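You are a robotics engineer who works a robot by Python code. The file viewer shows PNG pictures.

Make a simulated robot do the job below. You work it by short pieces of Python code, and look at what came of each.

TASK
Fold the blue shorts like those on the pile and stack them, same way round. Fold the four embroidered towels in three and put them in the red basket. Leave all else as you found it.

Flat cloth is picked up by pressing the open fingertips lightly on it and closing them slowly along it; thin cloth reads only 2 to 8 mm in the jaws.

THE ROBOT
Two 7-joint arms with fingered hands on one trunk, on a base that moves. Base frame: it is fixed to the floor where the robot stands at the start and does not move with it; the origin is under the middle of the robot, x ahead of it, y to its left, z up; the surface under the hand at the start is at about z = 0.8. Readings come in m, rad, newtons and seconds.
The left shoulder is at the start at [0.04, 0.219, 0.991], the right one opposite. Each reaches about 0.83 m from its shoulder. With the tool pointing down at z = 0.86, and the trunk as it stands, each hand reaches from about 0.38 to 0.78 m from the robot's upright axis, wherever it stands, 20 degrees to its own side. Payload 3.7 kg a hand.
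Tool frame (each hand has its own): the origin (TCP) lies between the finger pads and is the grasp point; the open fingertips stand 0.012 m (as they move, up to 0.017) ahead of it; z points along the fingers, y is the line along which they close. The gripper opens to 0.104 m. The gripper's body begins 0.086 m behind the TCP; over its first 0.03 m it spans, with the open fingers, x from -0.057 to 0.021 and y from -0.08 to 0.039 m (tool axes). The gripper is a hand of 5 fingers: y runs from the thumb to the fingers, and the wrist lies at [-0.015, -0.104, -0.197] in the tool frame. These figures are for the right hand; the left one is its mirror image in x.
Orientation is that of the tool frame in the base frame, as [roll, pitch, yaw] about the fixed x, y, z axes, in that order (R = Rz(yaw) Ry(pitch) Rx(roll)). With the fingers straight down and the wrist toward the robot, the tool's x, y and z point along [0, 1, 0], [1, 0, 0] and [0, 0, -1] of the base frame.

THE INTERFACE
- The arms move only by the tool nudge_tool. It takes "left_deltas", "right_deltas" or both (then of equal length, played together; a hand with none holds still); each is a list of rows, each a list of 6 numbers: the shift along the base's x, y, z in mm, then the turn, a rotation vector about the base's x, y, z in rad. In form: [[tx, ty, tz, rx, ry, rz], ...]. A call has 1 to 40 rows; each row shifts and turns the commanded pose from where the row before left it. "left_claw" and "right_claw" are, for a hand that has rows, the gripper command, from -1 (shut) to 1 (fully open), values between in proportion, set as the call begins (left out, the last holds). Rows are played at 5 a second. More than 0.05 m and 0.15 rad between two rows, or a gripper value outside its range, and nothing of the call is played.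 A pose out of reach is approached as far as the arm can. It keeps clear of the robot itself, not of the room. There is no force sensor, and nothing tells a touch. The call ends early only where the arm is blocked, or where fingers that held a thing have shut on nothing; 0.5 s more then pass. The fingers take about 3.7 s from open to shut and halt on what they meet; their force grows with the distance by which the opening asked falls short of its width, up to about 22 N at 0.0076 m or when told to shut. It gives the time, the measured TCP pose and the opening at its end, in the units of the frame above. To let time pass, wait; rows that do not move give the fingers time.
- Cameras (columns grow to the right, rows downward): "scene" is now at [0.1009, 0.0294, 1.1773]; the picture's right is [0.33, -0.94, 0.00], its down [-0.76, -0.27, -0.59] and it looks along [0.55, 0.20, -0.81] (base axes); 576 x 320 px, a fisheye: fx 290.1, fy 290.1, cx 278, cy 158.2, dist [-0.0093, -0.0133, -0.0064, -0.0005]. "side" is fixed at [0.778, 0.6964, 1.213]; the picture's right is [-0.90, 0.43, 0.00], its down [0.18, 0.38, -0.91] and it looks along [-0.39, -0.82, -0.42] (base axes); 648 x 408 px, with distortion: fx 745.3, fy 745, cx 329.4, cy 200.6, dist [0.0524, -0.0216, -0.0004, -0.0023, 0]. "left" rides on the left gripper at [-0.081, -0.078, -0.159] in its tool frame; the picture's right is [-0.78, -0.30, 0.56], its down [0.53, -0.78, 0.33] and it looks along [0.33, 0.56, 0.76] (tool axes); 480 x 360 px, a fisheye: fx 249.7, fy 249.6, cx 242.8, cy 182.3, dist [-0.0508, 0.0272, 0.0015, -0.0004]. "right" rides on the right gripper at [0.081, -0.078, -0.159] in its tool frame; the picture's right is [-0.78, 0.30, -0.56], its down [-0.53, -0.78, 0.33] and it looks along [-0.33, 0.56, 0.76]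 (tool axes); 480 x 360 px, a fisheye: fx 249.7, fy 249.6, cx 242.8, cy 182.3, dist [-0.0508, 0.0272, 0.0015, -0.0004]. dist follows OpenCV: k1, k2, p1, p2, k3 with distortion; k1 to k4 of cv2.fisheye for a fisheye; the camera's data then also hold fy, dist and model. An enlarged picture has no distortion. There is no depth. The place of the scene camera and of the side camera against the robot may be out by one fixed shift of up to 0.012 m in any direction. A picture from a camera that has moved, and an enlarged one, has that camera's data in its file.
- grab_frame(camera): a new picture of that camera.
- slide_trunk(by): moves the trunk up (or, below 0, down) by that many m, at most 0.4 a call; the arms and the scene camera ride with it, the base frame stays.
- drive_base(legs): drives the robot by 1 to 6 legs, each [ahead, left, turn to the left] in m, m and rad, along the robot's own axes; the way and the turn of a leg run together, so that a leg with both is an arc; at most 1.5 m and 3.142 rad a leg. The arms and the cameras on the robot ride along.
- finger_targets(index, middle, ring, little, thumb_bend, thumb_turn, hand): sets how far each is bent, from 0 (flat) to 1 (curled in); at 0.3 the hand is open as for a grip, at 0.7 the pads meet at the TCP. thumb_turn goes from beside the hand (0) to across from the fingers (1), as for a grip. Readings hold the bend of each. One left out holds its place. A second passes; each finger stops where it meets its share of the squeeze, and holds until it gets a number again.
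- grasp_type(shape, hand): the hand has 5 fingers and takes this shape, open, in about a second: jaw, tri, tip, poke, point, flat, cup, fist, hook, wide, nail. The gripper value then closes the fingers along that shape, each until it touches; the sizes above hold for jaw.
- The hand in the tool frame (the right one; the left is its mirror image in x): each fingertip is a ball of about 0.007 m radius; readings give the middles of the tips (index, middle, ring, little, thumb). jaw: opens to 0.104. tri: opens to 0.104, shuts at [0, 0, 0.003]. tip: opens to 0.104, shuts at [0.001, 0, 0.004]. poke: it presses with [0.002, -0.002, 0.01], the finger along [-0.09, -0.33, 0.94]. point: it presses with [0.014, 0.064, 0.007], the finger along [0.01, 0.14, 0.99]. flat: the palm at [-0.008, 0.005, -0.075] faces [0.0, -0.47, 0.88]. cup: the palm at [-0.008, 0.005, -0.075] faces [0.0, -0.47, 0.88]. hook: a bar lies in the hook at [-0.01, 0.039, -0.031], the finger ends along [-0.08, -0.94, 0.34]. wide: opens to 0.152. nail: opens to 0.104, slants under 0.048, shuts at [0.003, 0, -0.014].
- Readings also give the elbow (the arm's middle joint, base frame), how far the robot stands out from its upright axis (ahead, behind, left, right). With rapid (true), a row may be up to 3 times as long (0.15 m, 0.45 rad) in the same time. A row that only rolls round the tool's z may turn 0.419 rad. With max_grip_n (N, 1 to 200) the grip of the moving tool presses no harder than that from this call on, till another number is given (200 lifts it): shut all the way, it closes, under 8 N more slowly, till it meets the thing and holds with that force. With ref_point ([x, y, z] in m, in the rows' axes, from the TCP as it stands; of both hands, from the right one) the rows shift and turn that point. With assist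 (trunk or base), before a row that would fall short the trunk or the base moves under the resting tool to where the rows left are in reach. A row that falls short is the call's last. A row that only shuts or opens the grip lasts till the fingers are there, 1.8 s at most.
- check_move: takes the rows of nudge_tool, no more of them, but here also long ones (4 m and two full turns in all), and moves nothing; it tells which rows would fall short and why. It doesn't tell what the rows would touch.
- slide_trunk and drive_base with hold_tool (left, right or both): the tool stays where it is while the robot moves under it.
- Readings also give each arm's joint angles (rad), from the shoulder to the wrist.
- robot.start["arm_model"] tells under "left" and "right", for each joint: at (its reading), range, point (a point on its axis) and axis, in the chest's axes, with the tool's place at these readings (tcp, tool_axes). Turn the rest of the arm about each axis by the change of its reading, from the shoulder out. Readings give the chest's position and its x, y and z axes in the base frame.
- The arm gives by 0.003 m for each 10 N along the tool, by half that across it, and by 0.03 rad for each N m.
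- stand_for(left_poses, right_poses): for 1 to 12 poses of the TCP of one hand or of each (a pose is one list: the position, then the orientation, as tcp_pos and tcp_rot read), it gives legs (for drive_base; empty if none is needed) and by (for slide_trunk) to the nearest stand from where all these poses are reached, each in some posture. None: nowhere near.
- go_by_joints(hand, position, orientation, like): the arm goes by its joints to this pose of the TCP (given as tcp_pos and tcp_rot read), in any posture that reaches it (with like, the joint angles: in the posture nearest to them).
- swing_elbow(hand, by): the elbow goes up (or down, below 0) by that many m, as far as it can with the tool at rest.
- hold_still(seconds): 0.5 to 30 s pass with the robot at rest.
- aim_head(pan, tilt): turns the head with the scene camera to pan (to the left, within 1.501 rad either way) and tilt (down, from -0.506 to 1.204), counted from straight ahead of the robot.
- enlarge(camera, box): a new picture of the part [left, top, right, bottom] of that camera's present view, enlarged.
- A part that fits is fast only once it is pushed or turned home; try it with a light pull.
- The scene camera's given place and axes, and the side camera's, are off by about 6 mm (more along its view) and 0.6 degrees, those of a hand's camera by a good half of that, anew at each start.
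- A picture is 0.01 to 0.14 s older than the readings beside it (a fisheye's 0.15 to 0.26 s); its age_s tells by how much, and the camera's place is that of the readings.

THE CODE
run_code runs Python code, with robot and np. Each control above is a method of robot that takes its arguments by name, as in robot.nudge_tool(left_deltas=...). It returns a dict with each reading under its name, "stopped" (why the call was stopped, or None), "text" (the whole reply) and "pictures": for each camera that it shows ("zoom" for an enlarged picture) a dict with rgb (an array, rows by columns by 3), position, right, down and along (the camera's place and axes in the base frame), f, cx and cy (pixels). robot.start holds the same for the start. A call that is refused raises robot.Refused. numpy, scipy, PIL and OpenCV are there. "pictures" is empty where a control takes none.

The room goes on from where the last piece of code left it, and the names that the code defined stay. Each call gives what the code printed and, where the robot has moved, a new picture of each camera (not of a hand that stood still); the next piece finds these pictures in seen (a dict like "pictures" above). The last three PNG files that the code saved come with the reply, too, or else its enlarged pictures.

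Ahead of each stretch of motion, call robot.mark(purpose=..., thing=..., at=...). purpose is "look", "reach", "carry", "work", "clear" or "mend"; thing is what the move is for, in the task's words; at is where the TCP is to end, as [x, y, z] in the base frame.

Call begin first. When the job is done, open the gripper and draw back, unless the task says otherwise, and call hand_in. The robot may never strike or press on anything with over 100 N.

Request:
begin()

```text
The code runs in /workdir/runs/start0.
time_s: 0.0
left_tcp_pos: [0.4715, 0.3595, 0.9978]
left_tcp_rot: [3.138, 0.007, 1.564]
left_opening: 0.1036
left_shape: jaw
left_bend: [0.3, 0.3, 0.3, 0.3, 0.3, 0.97]
left_fingertips: [[-0.0061, 0.0575, 0.0032], [0.0113, 0.0589, 0.0041], [0.0281, 0.0593, 0.0002], [0.043, 0.057, -0.0193], [-0.0002, -0.059, 0.002]]
left_joint angles: [1.613, 1.164, -0.902, 1.784, 1.374, -1.709, 0.525]
left_elbow: [0.1791, 0.504, 1.0089]
right_tcp_pos: [0.5978, -0.1244, 0.9791]
right_tcp_rot: [-3.142, -0.001, 1.565]
right_opening: 0.1036
right_shape: jaw
right_bend: [0.3, 0.3, 0.3, 0.3, 0.3, 0.97]
right_fingertips: [[0.006, 0.0581, 0.0034], [-0.0108, 0.0587, 0.0044], [-0.0278, 0.0586, -0.0003], [-0.0427, 0.0578, -0.0193], [0.0002, -0.0588, 0.002]]
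right_joint angles: [1.712, 0.456, -1.159, 1.388, -2.047, 1.644, -2.316]
right_elbow: [0.329, -0.342, 1.0392]
trunk travel left (down, up): [-0.227, 0.244]
robot x, y, heading: [-0.0009, 0.0016, 0.002]
stands out: [0.67, 0.43, 0.58, 0.42]
chest position: [0.0016, 0.0012, 0.9899]
chest axes: [[1.0, 0.0, -0.0017], [0.0, 1.0, -0.0012], [0.0017, 0.0012, 1.0]]
head pan, tilt: [0.34, 0.941]
at 0 s; pictures: scene, right, left, side
```

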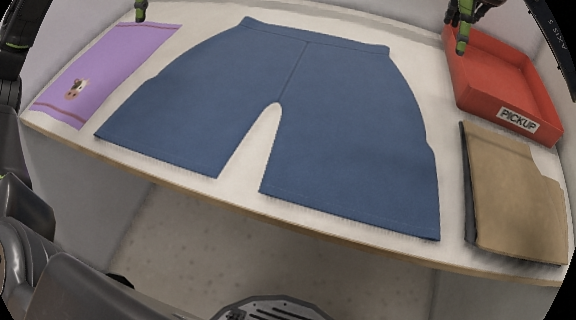

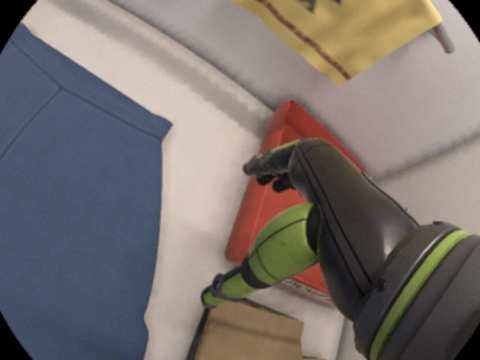

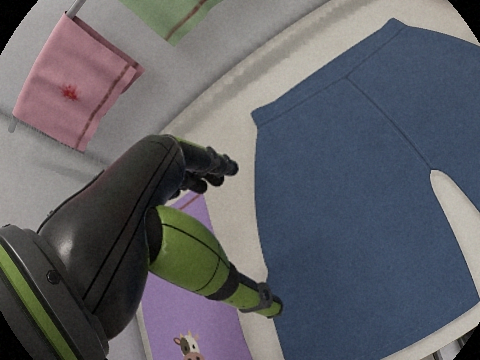

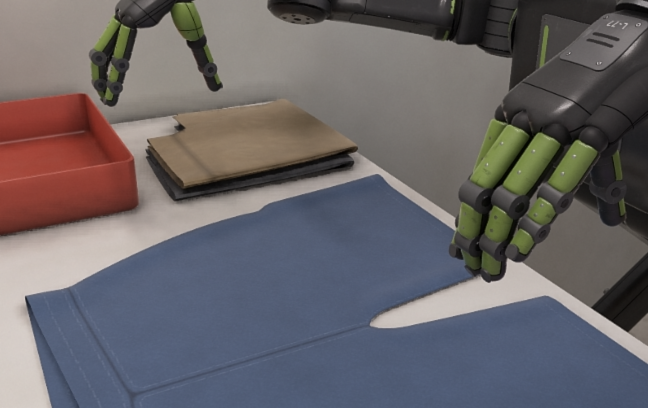

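```python
import numpy as np, cv2, os, json
from PIL import Image
print(robot.start.keys())
for k,v in robot.start['pictures'].items():
    print(k, {kk:(vv if kk!='rgb' else vv.shape) for kk,vv in v.items()})
print(robot.start['arm_model'])
print(os.getcwd(), os.listdir('.'))
for k,v in robot.start['pictures'].items():
    im=Image.fromarray(v['rgb']); 
    if k!='side': im.resize((im.width*3,im.height*3),Image.LANCZOS).save(f's_{k}.png')
```

```text
dict_keys(['stopped', 'text', 'time_s', 'left_tcp_pos', 'left_tcp_rot', 'left_opening', 'left_shape', 'left_bend', 'left_fingertips', 'left_joint angles', 'left_elbow', 'right_tcp_pos', 'right_tcp_rot', 'right_opening', 'right_shape', 'right_bend', 'right_fingertips', 'right_joint angles', 'right_elbow', 'trunk travel left (down, up)', 'robot x, y, heading', 'stands out', 'chest position', 'chest axes', 'head pan, tilt', 'pictures', 'arm_model'])
scene {'position': array([0.1009, 0.0294, 1.1773]), 'right': array([ 3.345e-01, -9.424e-01,  5.000e-04]), 'down': array([-0.7622, -0.2709, -0.5879]), 'along': array([ 0.5542,  0.1962, -0.8089]), 'f': 290.1, 'cx': 278.0, 'cy': 158.2, 'fy': 290.1, 'dist': array([-0.0093, -0.0133, -0.0064, -0.0005]), 'model': 'fisheye', 'age_s': 0.169, 'rgb': (320, 576, 3)}
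right {'position': array([ 0.5206, -0.0432,  1.1387]), 'right': array([ 0.29  , -0.7791,  0.5557]), 'down': array([-0.78  , -0.5289, -0.3345]), 'along': array([ 0.5544, -0.3365, -0.7611]), 'f': 249.7, 'cx': 242.8, 'cy': 182.3, 'fy': 249.6, 'dist': array([-0.0508,  0.0272,  0.0015, -0.0004]), 'model': 'fisheye', 'age_s': 0.183, 'rgb': (360, 480, 3)}
left {'position': array([0.3924, 0.2796, 1.1569]), 'right': array([-0.2999, -0.7777, -0.5524]), 'down': array([-0.7709,  0.5387, -0.3399]), 'along': array([ 0.562 ,  0.3239, -0.7611]), 'f': 249.7, 'cx': 242.8, 'cy': 182.3, 'fy': 249.6, 'dist': array([-0.0508,  0.0272,  0.0015, -0.0004]), 'model': 'fisheye', 'age_s': 0.206, 'rgb': (360, 480, 3)}
side {'position': array([0.778 , 0.6964, 1.213 ]), 'right': array([-0.9027,  0.4302,  0.    ]), 'down': array([ 0.1806,  0.3789, -0.9077]), 'along': array([-0.3905, -0.8194, -0.4197]), 'f': 745.3, 'cx': 329.4, 'cy': 200.6, 'fy': 745.0, 'dist': array([ 0.0524, -0.0216, -0.0004, -0.0023,  0.    ]), 'model': 'radial', 'age_s': 0.075, 'rgb': (408, 648, 3)}
{'left': {'at': [1.61234, 1.16361, -0.90268, 1.78303, 1.3734, -1.70815, 0.52604], 'range': [[-1.15192, 2.96706], [-0.40143, 2.56563], [-2.56563, 2.56563], [0.03491, 2.51327], [-2.86234, 2.86234], [-2.00713, 2.00713], [-3.00197, 3.00197]], 'point': [[0.0383, 0.1495, 0.0008], [0.0383, 0.218, 0.0009], [0.076, 0.3054, 0.0026], [0.1777, 0.503, 0.0197], [0.2441, 0.473, 0.0819], [0.3624, 0.3738, 0.2076], [0.3958, 0.3734, 0.1639]], 'axis': [[0.0, -1.0, -0.0012], [-0.0432, -0.0012, 0.9991], [-0.3957, -0.9182, -0.0182], [0.6022, -0.2445, -0.76], [-0.5945, 0.4982, -0.6312], [-0.4045, -0.8637, -0.3007], [-0.6071, 0.0077, 0.7946]], 'slides': [False, False, False, False, False, False, False], 'tcp': [0.4681, 0.3572, 0.0111], 'tool_axes': [[0.0063, 1.0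, -0.0048], [1.0, -0.0063, 0.0067], [0.0066, -0.0049, -1.0]]}, 'right': {'at': [1.7113, 0.45605, -1.1582, 1.38789, -2.04675, 1.6441, -2.3164], 'range': [[-1.15192, 2.96706], [-0.40143, 2.56563], [-2.56563, 2.56563], [0.03491, 2.51327], [-2.86234, 2.86234], [-2.00713, 2.00713], [-3.00197, 3.00197]], 'point': [[0.0383, -0.1518, 0.0005], [0.0383, -0.2203, 0.0004], [0.1229, -0.2622, 0.0125], [0.3271, -0.3436, 0.0497], [0.39, -0.287, 0.0946], [0.4893, -0.1421, 0.1883], [0.5225, -0.142, 0.1445]], 'axis': [[0.0, -1.0, -0.0012], [0.1417, 0.0012, -0.9899], [0.8888, -0.4405, 0.1267], [-0.3046, -0.361, 0.8814], [0.4985, 0.7281, 0.4705], [-0.5818, 0.6834, -0.4411], [0.6045, 0.0004, -0.7966]], 'slides': [False, False, False, False, False, False, False], 'tcp': [0.5945, -0.1267, -0.0085], 'tool_axes': [[0.0051, 1.0, 0.0043], [1.0, -0.0051, 0.0033], [0.0033, 0.0043, -1.0]]}}
/workdir/runs/start0 ['now.json', '.link', '.new', '.mark', '.shown', 'printed.txt', 'pics']
at 0 s; pictures: s_scene.png, s_right.png, s_left.png
```

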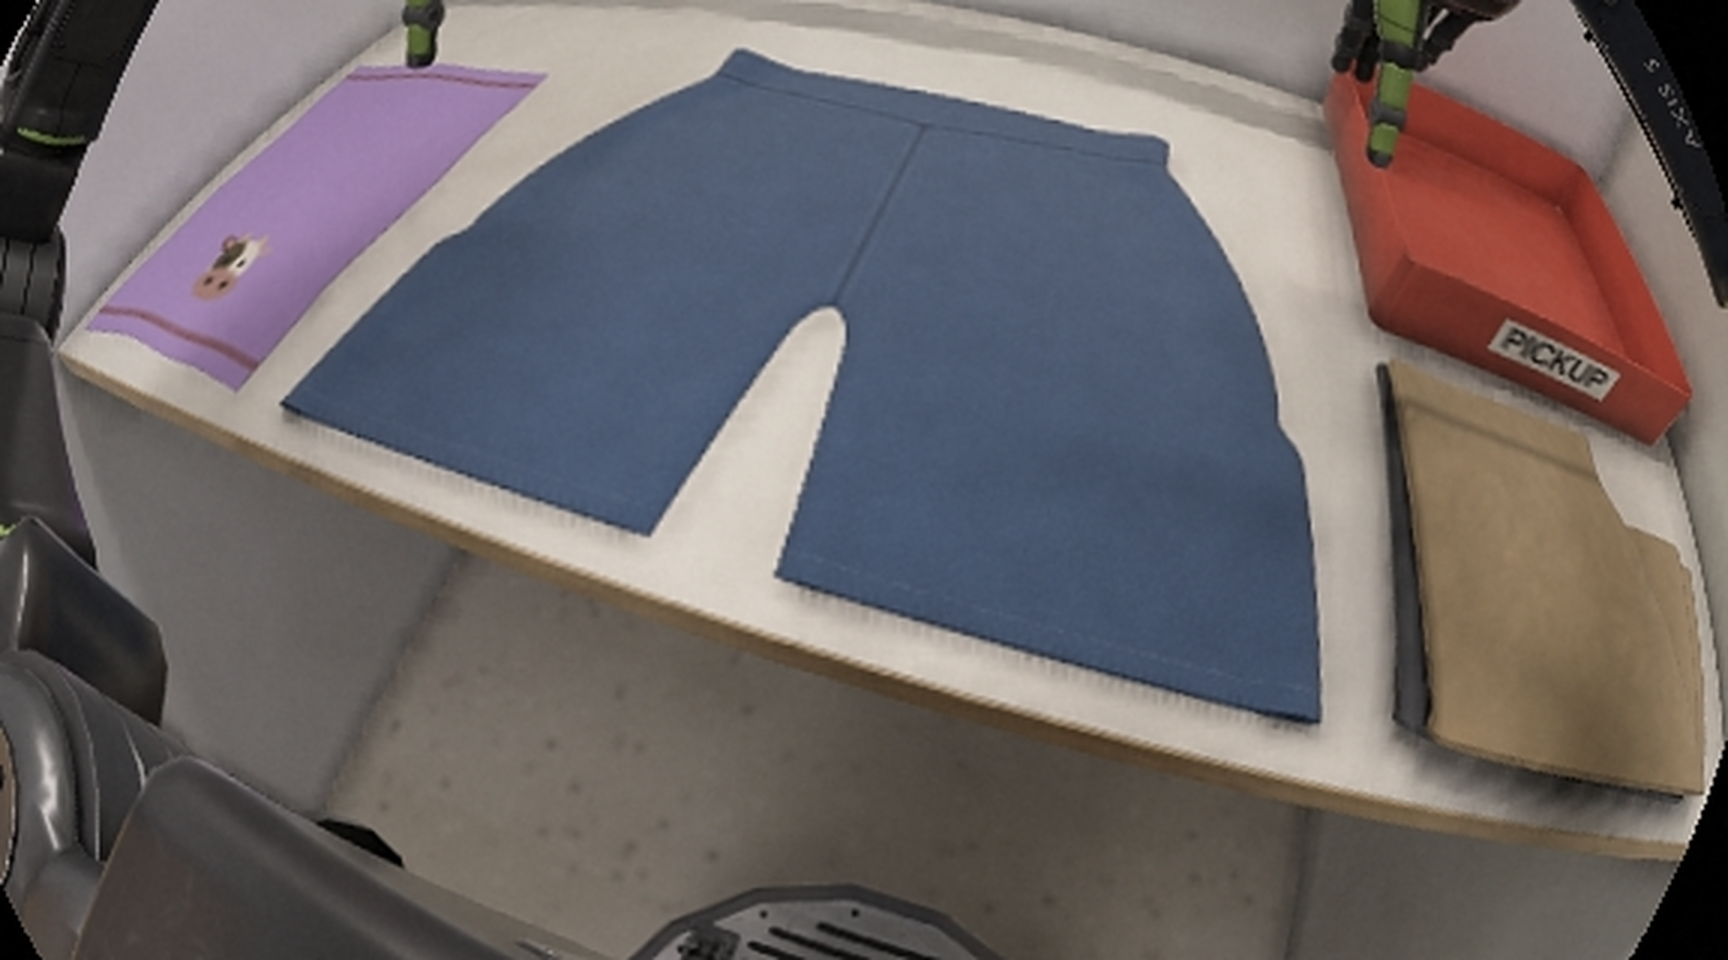

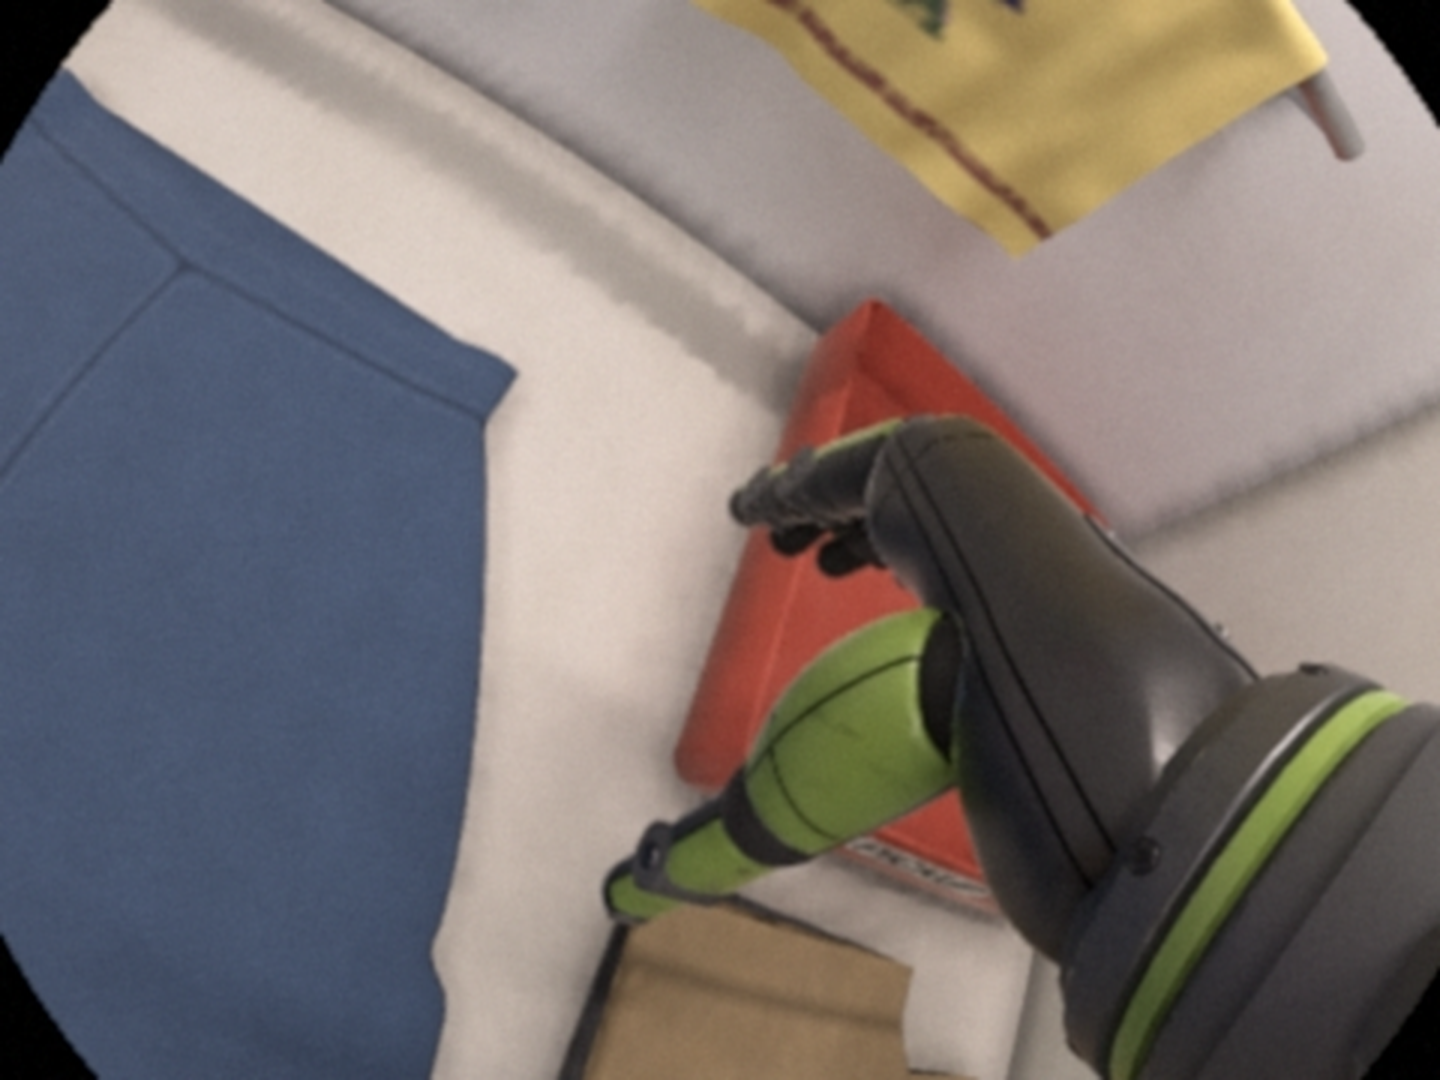

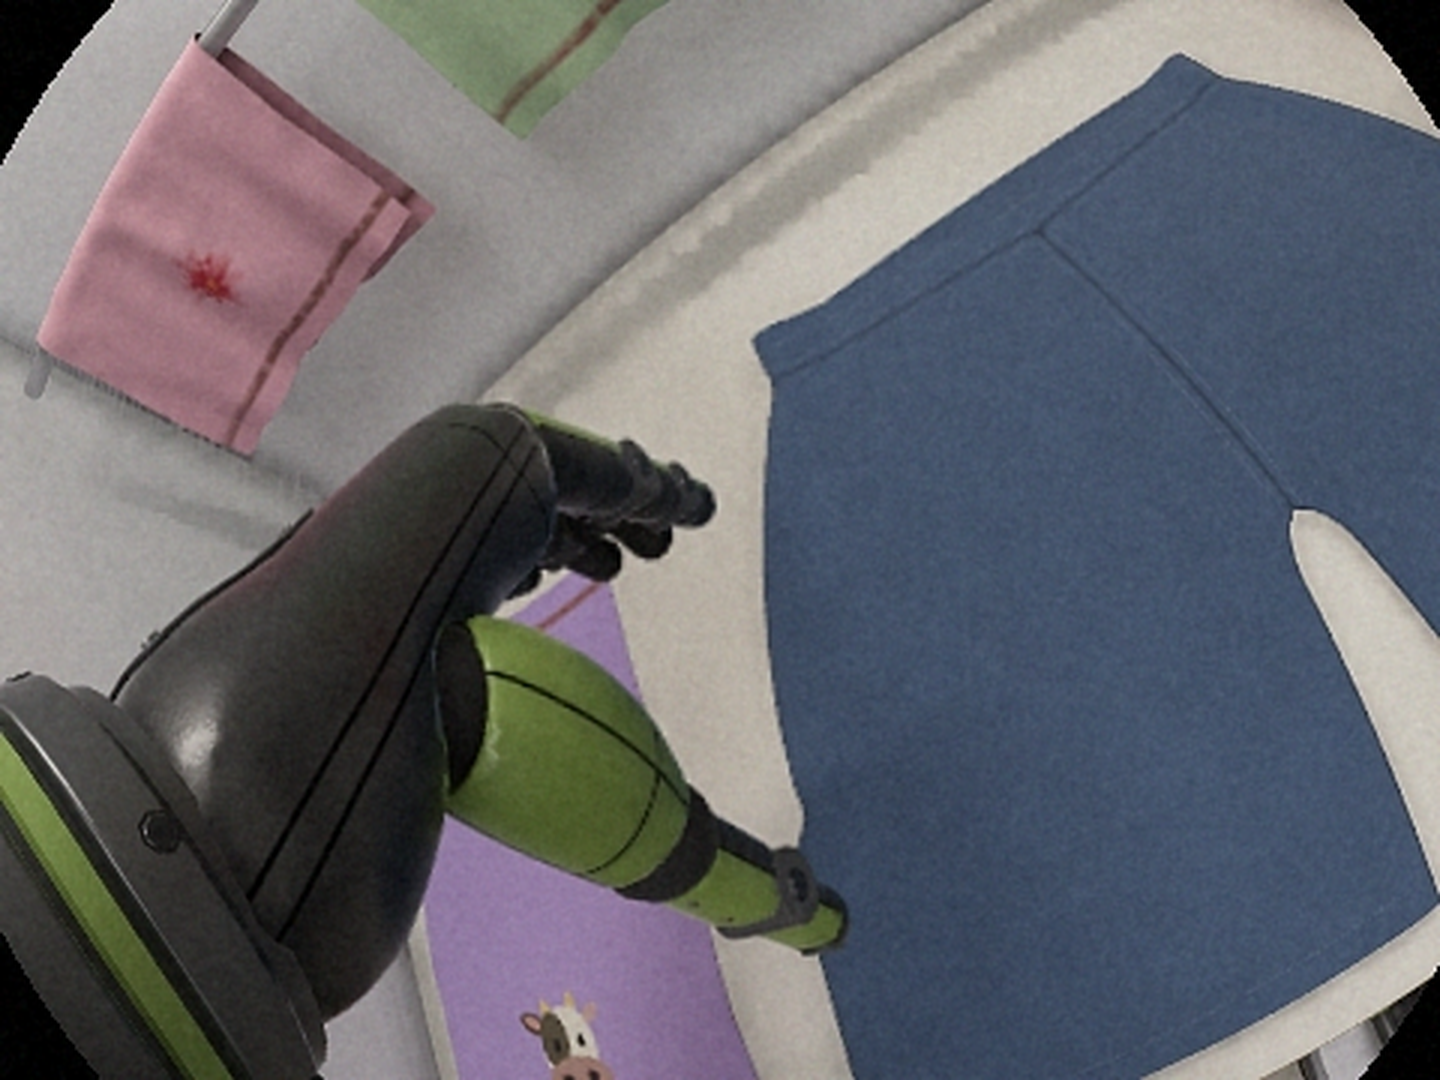

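```python
def save(p,name,s=1):
    im=Image.fromarray(p['rgb'] if isinstance(p,dict) else p)
    if s!=1: im=im.resize((int(im.width*s),int(im.height*s)),Image.LANCZOS)
    im.save(name)
P0=robot.start['pictures']
z=robot.enlarge(camera='side',box=[130,80,370,220]); Zpile=z['pictures']['zoom']; save(Zpile,'a.png',2); print(z['text'], Zpile['rgb'].shape)
z=robot.enlarge(camera='left',box=[20,40,130,140]); save(z['pictures']['zoom'],'b.png',2)
z=robot.enlarge(camera='scene',box=[440,100,576,280]); Zpile2=z['pictures']['zoom']; save(Zpile2,'c.png',2)
```

```text
2.71 times; it has an f, cx and cy of its own (411, 648, 3)
at 0 s; pictures: a.png, b.png, c.png
```

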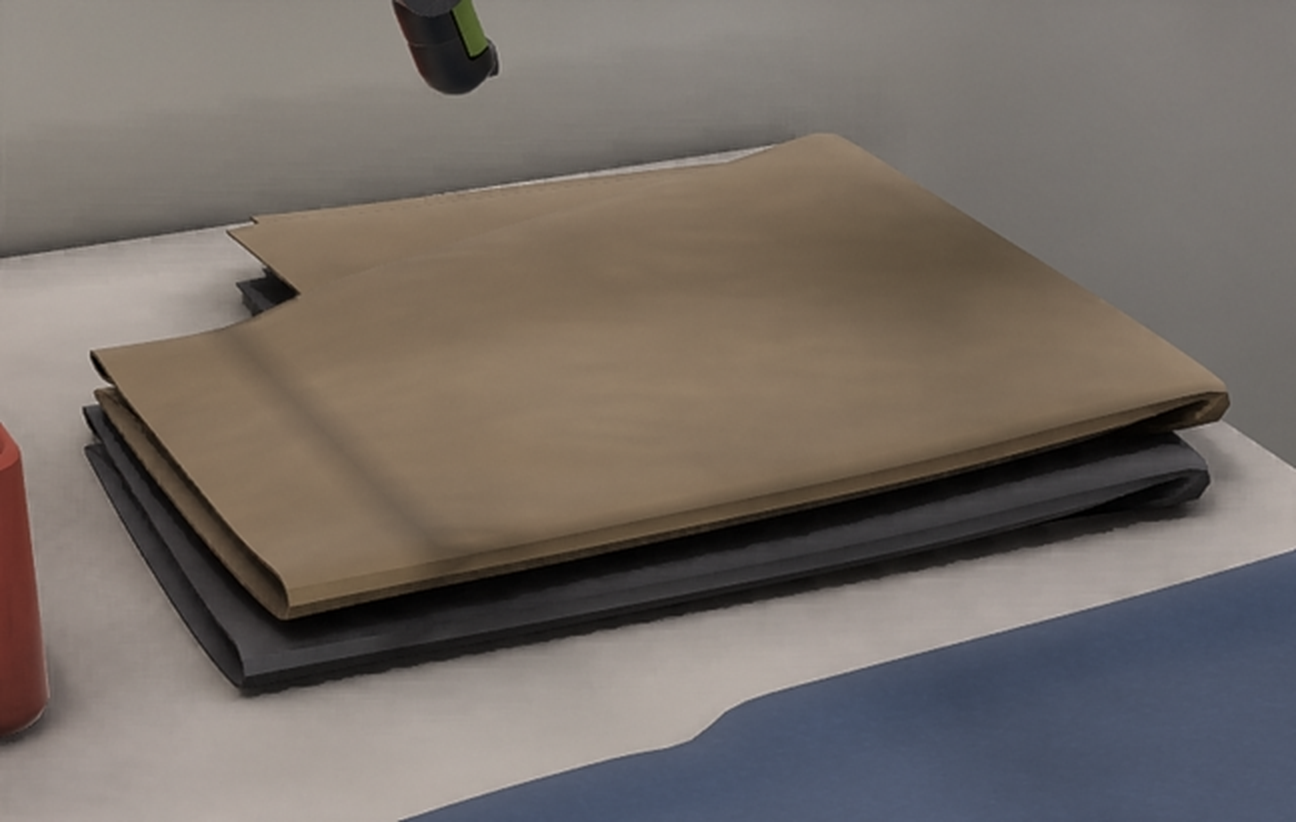

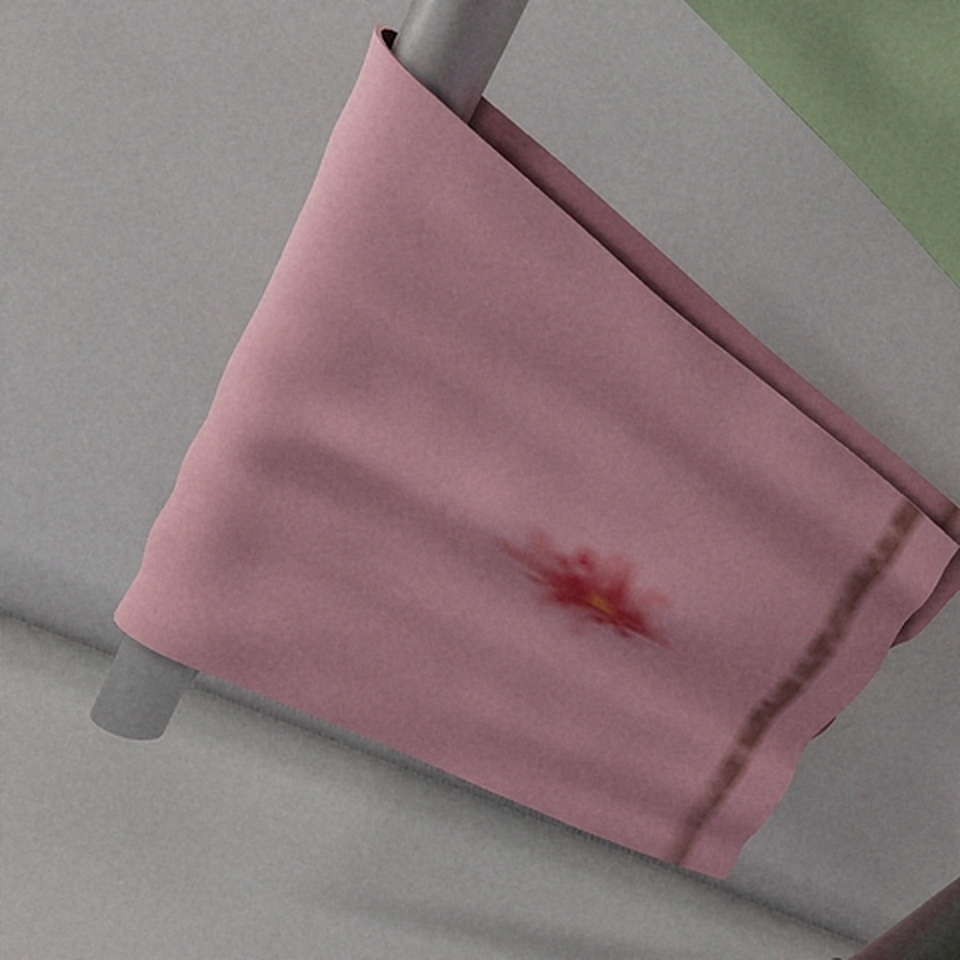

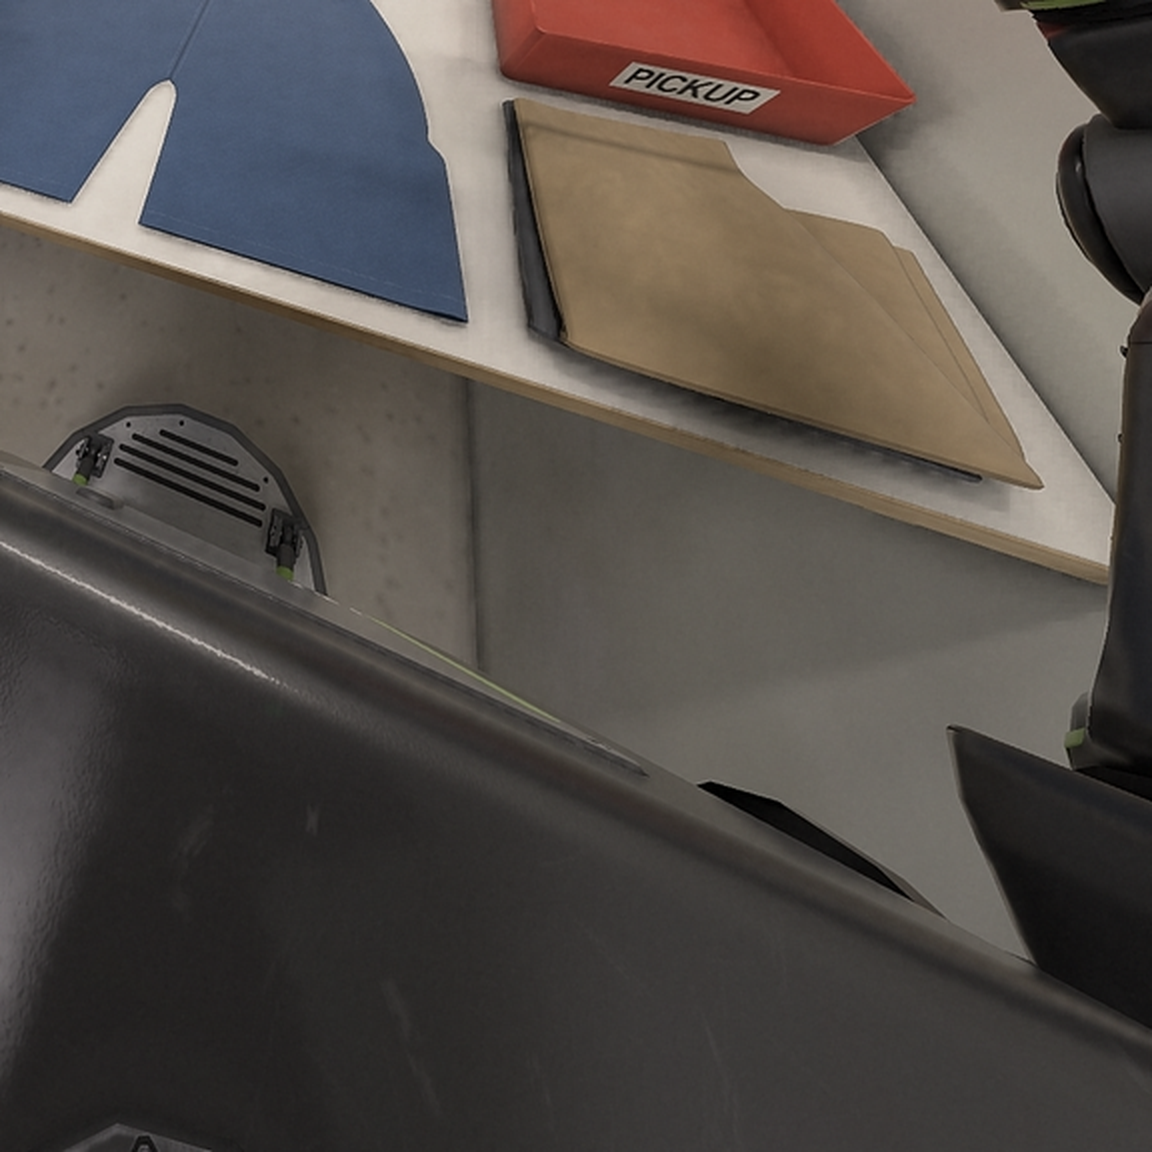

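```python
from scipy.spatial.transform import Rotation as Rot
def cam_R(p): return np.array([p['right'],p['down'],p['along']],float)
def project(p,X):
    X=np.asarray(X,float); sh=X.shape[:-1]
    c=(X.reshape(-1,3)-p['position'])@cam_R(p).T
    fx=p['f']; fy=p.get('fy',fx); m=p.get('model',None); d=p.get('dist',None)
    if m=='fisheye':
        r=np.hypot(c[:,0],c[:,1])+1e-12; th=np.arctan2(r,c[:,2])
        td=th*(1+d[0]*th**2+d[1]*th**4+d[2]*th**6+d[3]*th**8)
        x=c[:,0]/r*td; y=c[:,1]/r*td
        bad=th>1.35
    else:
        x=c[:,0]/c[:,2]; y=c[:,1]/c[:,2]; bad=c[:,2]<=0.01
        if d is not None and m is not None:
            r2=x*x+y*y; bad|=r2>1.0; k=1+d[0]*r2+d[1]*r2**2+d[4]*r2**3
            x,y=x*k+2*d[2]*x*y+d[3]*(r2+2*x*x), y*k+d[2]*(r2+2*y*y)+2*d[3]*x*y
    uv=np.stack([fx*x+p['cx'],fy*y+p['cy']],1); uv[bad]=-1e4
    return uv.reshape(sh+(2,))
def ray(p,u,v):
    fx=p['f']; fy=p.get('fy',fx); m=p.get('model',None); d=p.get('dist',None)
    x=(u-p['cx'])/fx; y=(v-p['cy'])/fy
    if m=='fisheye':
        td=np.hypot(x,y)+1e-12; th=td
        for i in range(30): th=td/(1+d[0]*th**2+d[1]*th**4+d[2]*th**6+d[3]*th**8)
        c=np.array([x/td*np.sin(th),y/td*np.sin(th),np.cos(th)])
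    else:
        if d is not None and m is not None:
            q=cv2.undistortPoints(np.array([[[x,y]]],float),np.eye(3),np.array(d,float))[0,0]; x,y=q
        c=np.array([x,y,1.]); c/=np.linalg.norm(c)
    return c@cam_R(p)
def onz(p,u,v,z=0.8):
    r=ray(p,u,v); return p['position']+r*(z-p['position'][2])/r[2]
def onx(p,u,v,x):
    r=ray(p,u,v); return p['position']+r*(x-p['position'][0])/r[0]
def tri(obs):
    A=np.zeros((3,3)); b=np.zeros(3)
    for p,u,v in obs:
        r=ray(p,u,v); M=np.eye(3)-np.outer(r,r); A+=M; b+=M@p['position']
    X=np.linalg.solve(A,b)
    return X,[round(float(np.linalg.norm(np.cross(X-p['position'],ray(p,u,v)))),4) for p,u,v in obs]
def top(p,z=0.8,xr=(0.2,0.9),yr=(-0.6,0.8),res=0.001,grid=0.05,name=None):
    xs=np.arange(xr[1],xr[0],-res); ys=np.arange(yr[1],yr[0],-res)
    Y,X=np.meshgrid(ys,xs); uv=project(p,np.stack([X,Y,np.full_like(X,z)],-1)).astype(np.float32)
    im=cv2.remap(np.ascontiguousarray(p['rgb']),uv[...,0],uv[...,1],cv2.INTER_CUBIC)
    if grid:
        ov=im.copy()
        for x in np.arange(np.ceil(xr[0]/grid)*grid,xr[1],grid):
            r=int(round((xr[1]-x)/res)); cv2.line(ov,(0,r),(im.shape[1],r),(255,255,0),1)
        for y in np.arange(np.ceil(yr[0]/grid)*grid,yr[1],grid):
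            c=int(round((yr[1]-y)/res)); cv2.line(ov,(c,0),(c,im.shape[0]),(255,255,0),1)
        im=cv2.addWeighted(ov,0.3,im,0.7,0)
        for x in np.arange(np.ceil(xr[0]/grid)*grid,xr[1],grid):
            r=int(round((xr[1]-x)/res)); cv2.putText(im,f'{x:.2f}',(2,r-2),0,0.42,(0,255,255),1,cv2.LINE_AA)
        for y in np.arange(np.ceil(yr[0]/grid)*grid,yr[1],grid):
            c=int(round((yr[1]-y)/res)); cv2.putText(im,f'{y:.2f}',(c-16,12),0,0.42,(0,255,255),1,cv2.LINE_AA)
    if name: Image.fromarray(im).save(name)
    return im
top(P0['scene'],name='a.png')
robot.mark(purpose='look',thing='embroidered towels on the rail',at=[0.6,-0.124,0.98])
r=robot.aim_head(pan=0.15,tilt=0.25)
P1=r['pictures']; print(P1.keys())
save(P1['scene'],'b.png',3)
```

```text
dict_keys([])
Traceback (most recent call last):
  File "code3", line 63, in <module>
    save(P1['scene'],'b.png',3)
         ~~^^^^^^^^^
KeyError: 'scene'
at 1 s; pictures: scene, side, a.png
```

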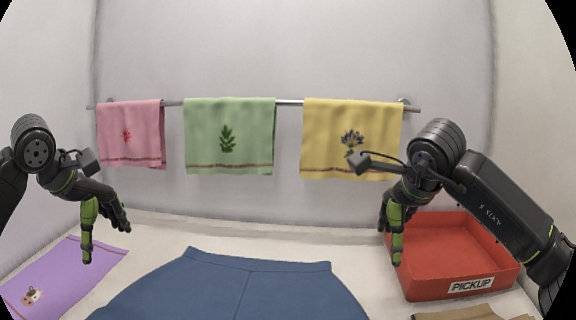

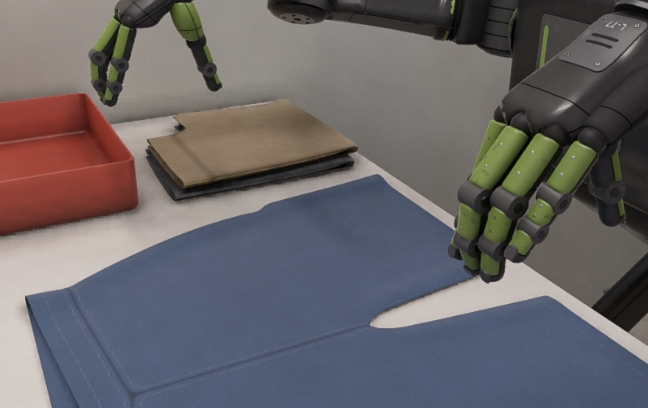

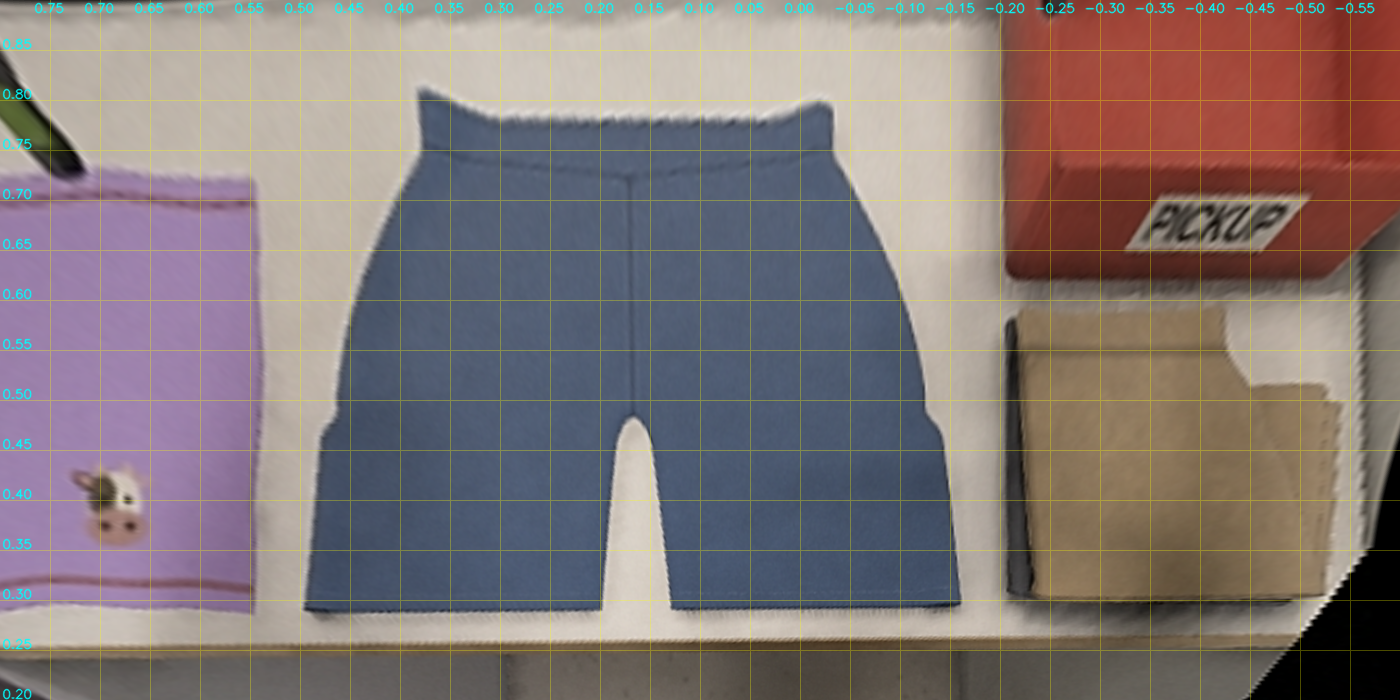

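```python
P1=dict(seen); S1=P1['scene']
print({k:v for k,v in S1.items() if k!='rgb'})
save(S1,'a.png',3)
z=robot.enlarge(camera='scene',box=[70,80,290,200]); Zr1=z['pictures']['zoom']; save(Zr1,'b.png',2)
z=robot.enlarge(camera='scene',box=[260,80,480,200]); Zr2=z['pictures']['zoom']; save(Zr2,'c.png',2)
print({k:v for k,v in Zr1.items() if k!='rgb'},Zr1['rgb'].shape)
```

```text
{'position': array([0.1315, 0.0178, 1.2471]), 'right': array([ 1.479e-01, -9.890e-01,  9.000e-04]), 'down': array([-0.2472, -0.0379, -0.9682]), 'along': array([ 0.9576,  0.143 , -0.25  ]), 'f': 290.1, 'cx': 278.0, 'cy': 158.2, 'fy': 290.1, 'dist': array([-0.0093, -0.0133, -0.0064, -0.0005]), 'model': 'fisheye', 'age_s': 0.163}
{'position': array([0.1315, 0.0178, 1.2471]), 'right': array([ 1.479e-01, -9.890e-01,  9.000e-04]), 'down': array([-0.2472, -0.0379, -0.9682]), 'along': array([ 0.9576,  0.143 , -0.25  ]), 'f': 600.0, 'cx': 550.3, 'cy': 337.5, 'age_s': 0.163} (576, 576, 3)
at 1 s; pictures: a.png, b.png, c.png
```

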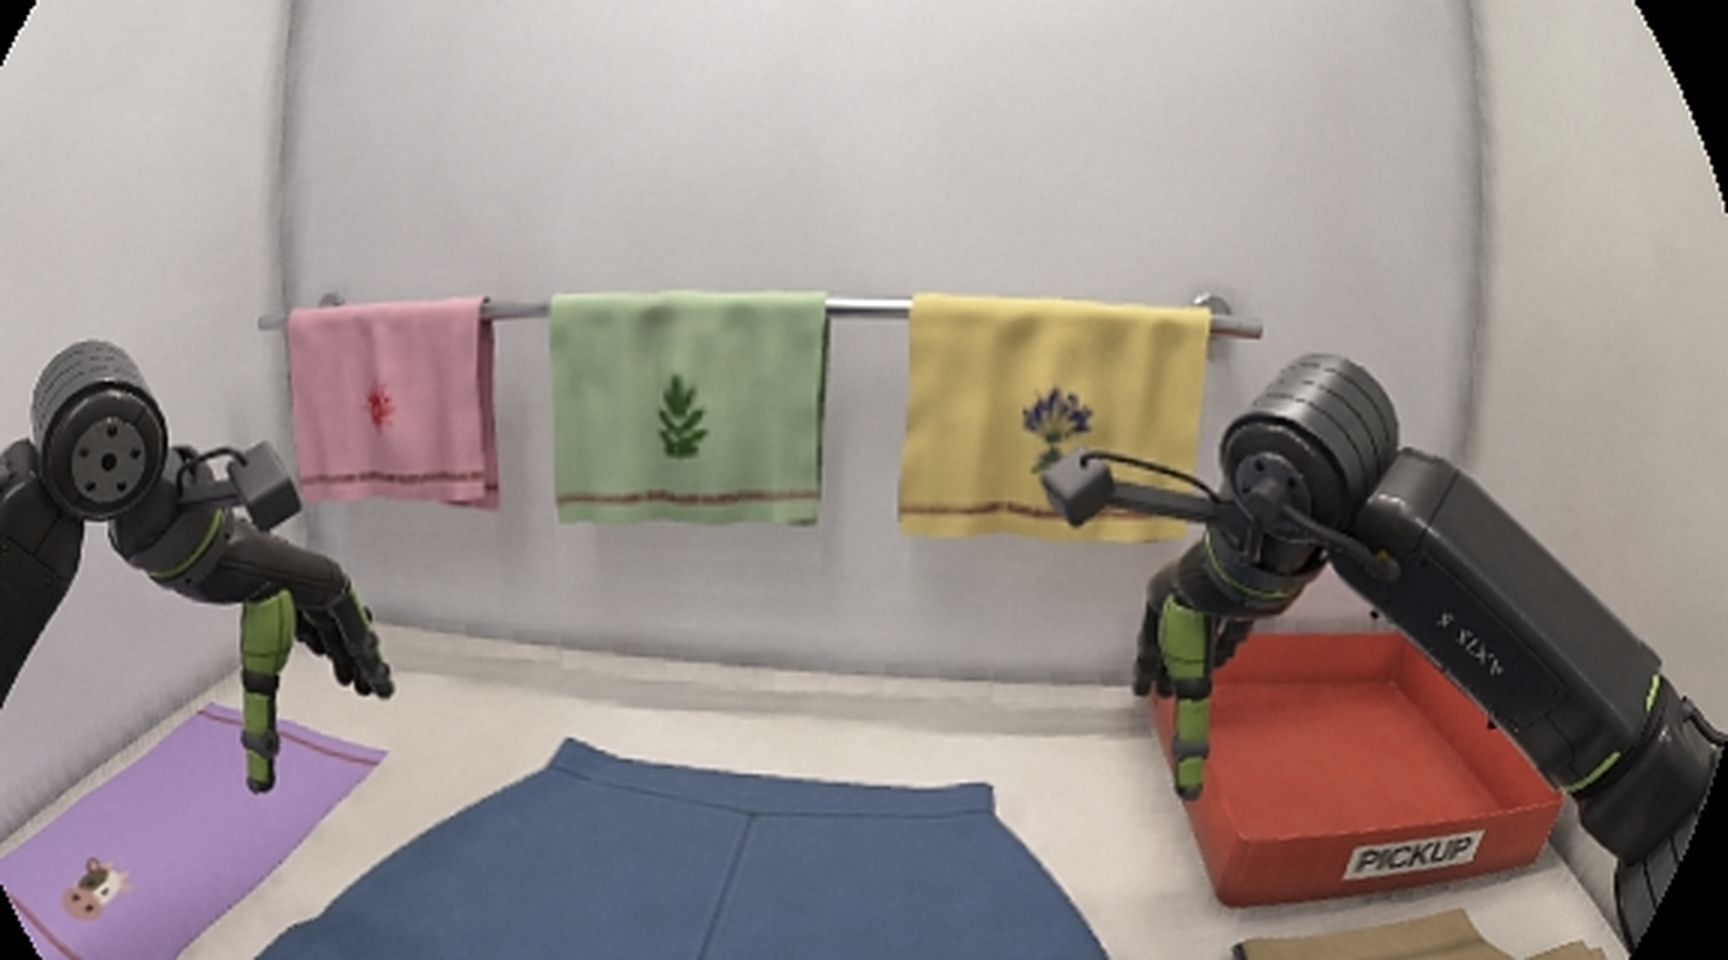

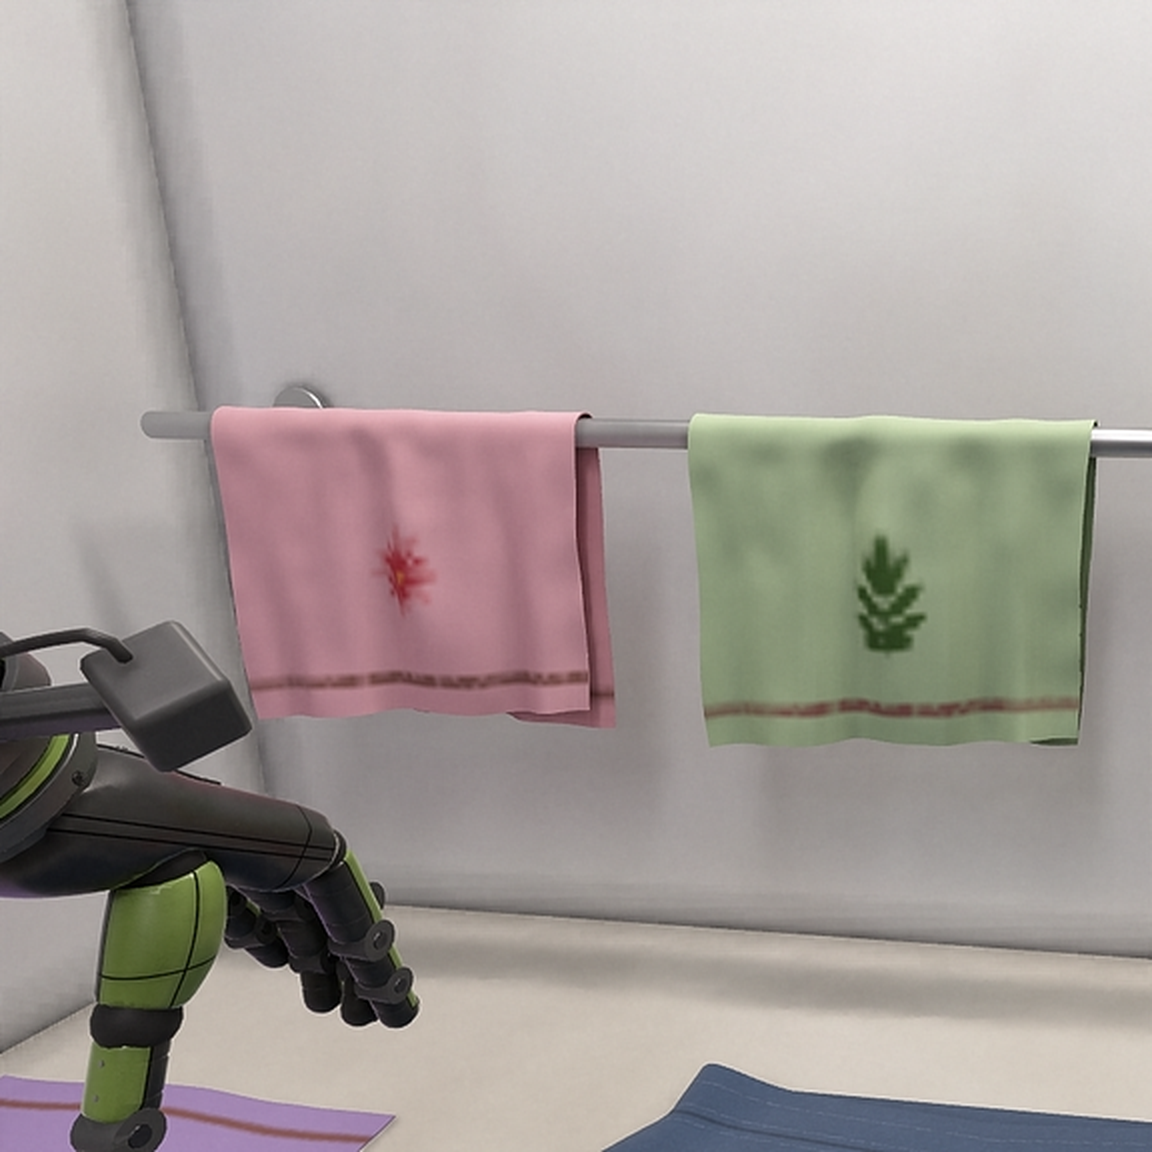

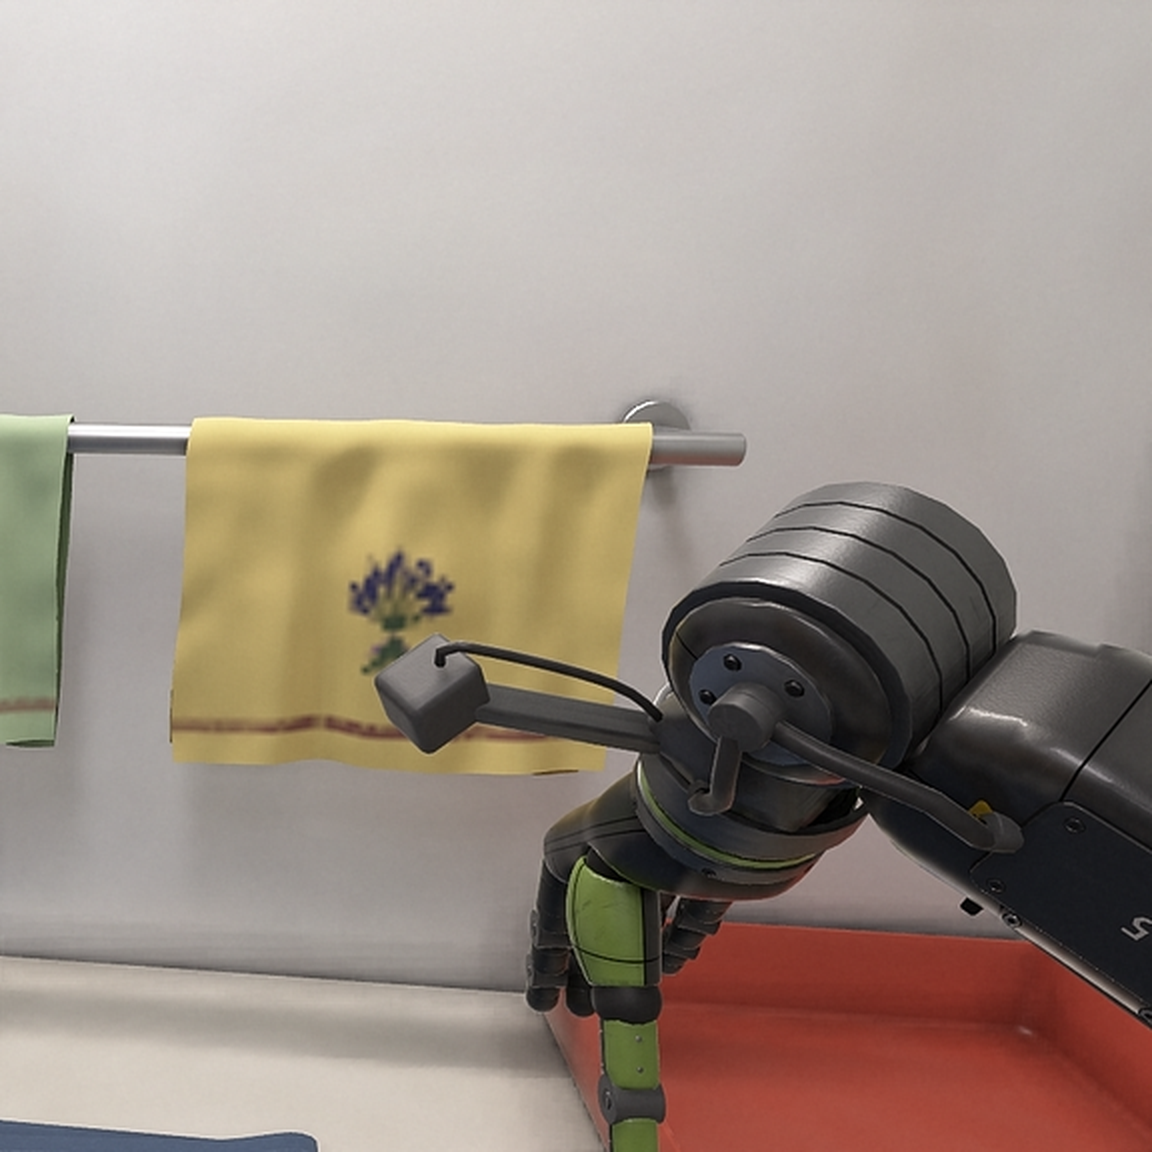

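```python
np.set_printoptions(precision=4,suppress=True,linewidth=160)
def o(p,U,V,s=1): return (p,(U+0.5)/s-0.5,(V+0.5)/s-0.5)
L0,R0,S0,D0=P0['left'],P0['right'],P0['scene'],P0['side']
for n,ob in {
 'pink FBR':[o(L0,410,211,3),o(Zr1,590,710,2)],
 'pink BBR':[o(L0,435,210,3),o(Zr1,615,727,2)],
 'pink topR':[o(L0,197,36,3),o(Zr1,583,412,2)],
 'rail L':[o(L0,33,392,3),o(Zr1,143,424,2)],
 'green FBL':[o(L0,524,138,3),o(Zr1,710,746,2)],
 'yellow FBR':[o(R0,1018,257,3),o(Zr2,603,768,2)],
 'rail R':[o(R0,1352,152,3),o(Zr2,744,449,2)],
 'crotch':[o(S0,832,306,3),o(L0,1296,510,3),o(D0,370,322)],
 'waist seam mid':[o(S0,924,125,3),o(L0,1040,232,3),o(R0,185,266,3),o(D0,134,394),o(S1,753,814,3)],
 'waist R':[o(S0,1168,142,3),o(L0,1180,54,3),o(R0,517,374,3),o(D0,26,296),o(S1,992,786,3)],
 'waist L':[o(S0,741,47,3),o(L0,752,340,3),o(R0,66,68,3),o(S1,569,737,3)],
 'hem RR':[o(S0,1320,722,3),o(D0,380,175)],
 'hem LR':[o(S0,650,536,3),o(D0,548,296),o(L0,1440,903,3)],
 'purple far R':[o(S0,548,73,3),o(S1,388,751,3),o(L0,610,578,3)],
 'basket near-left top':[o(S0,1410,258,3),o(D0,133,160),o(S1,1240,841,3)],
 'basket near-right top':[o(S0,1690,396,3),o(D0,86,94),o(S1,1562,795,3)],
 'pile waist L':[o(S0,1394,360,3),o(Zpile,285,590,2),o(S1,1240,944,3)],
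 'pile waist R':[o(S0,1586,435,3),o(Zpile,92,352,2),o(S1,1464,910,3),o(R0,912,968,3)],
 'pile fold L':[o(S0,1430,738,3),o(Zpile,1226,397,2)],
 'pile fold R':[o(S0,1702,793,3),o(Zpile,822,133,2)],
 'pile hem R':[o(S0,1676,546,3),o(Zpile,227,232,2)],
}.items(): print(n,*tri(ob))
for U,V in [(380,622),(700,662),(1130,686)]: print('back edge',onz(*o(S1,U,V,3)))
for U,V in [(0,840),(250,672)]: print('left edge',onz(*o(S1,U,V,3)))
top(S1,xr=(0.4,1.1),yr=(-0.65,0.95),res=0.0012,name='a.png')
top(S0,xr=(0.2,0.9),yr=(0.3,1.0),name='b.png');
```

```text
pink FBR [0.773  0.425  1.0498] [0.0037, 0.0037]
pink BBR [0.7996 0.4259 1.031 ] [0.0036, 0.0036]
pink topR [0.8103 0.4296 1.2178] [0.003, 0.003]
rail L [0.8253 0.7359 1.209 ] [0.0098, 0.0098]
green FBL [0.79   0.3583 1.0258] [0.0046, 0.0046]
yellow FBR [ 0.838  -0.1815  1.0216] [0.0018, 0.0018]
rail R [ 0.8767 -0.249   1.1982] [0.0006, 0.0006]
crotch [0.4793 0.1597 0.8047] [0.0056, 0.009, 0.0051]
waist seam mid [0.7111 0.1653 0.8052] [0.004, 0.0127, 0.006, 0.0071, 0.0085]
waist R [ 0.7743 -0.0314  0.8098] [0.0015, 0.0132, 0.0026, 0.0078, 0.0078]
waist L [0.7708 0.3568 0.8201] [0.0026, 0.0063, 0.0047, 0.0095]
hem RR [ 0.2934 -0.1573  0.8022] [0.0024, 0.0024]
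hem LR [0.2878 0.1923 0.8021] [0.0047, 0.0058, 0.008]
purple far R [0.66   0.4976 0.839 ] [0.0026, 0.0027, 0.0005]
basket near-left top [ 0.6228 -0.2056  0.8631] [0.0051, 0.0009, 0.0044]
basket near-right top [ 0.6287 -0.5292  0.8627] [0.0025, 0.0018, 0.0021]
pile waist L [ 0.5611 -0.2043  0.8186] [0.005, 0.0018, 0.0065]
pile waist R [ 0.5666 -0.3987  0.8173] [0.0037, 0.0014, 0.0045, 0.003]
pile fold L [ 0.2939 -0.2216  0.8192] [0.0015, 0.0015]
pile fold R [ 0.2985 -0.5025  0.8161] [0.0022, 0.0022]
pile hem R [ 0.5    -0.5032  0.8135] [0.0011, 0.001]
back edge [0.9828 0.7562 0.8   ]
back edge [0.9818 0.2999 0.8   ]
back edge [ 0.9806 -0.1826  0.8   ]
left edge [0.3576 0.8516 0.8   ]
left edge [0.793  0.8347 0.8   ]
at 1 s; pictures: a.png, b.png
```

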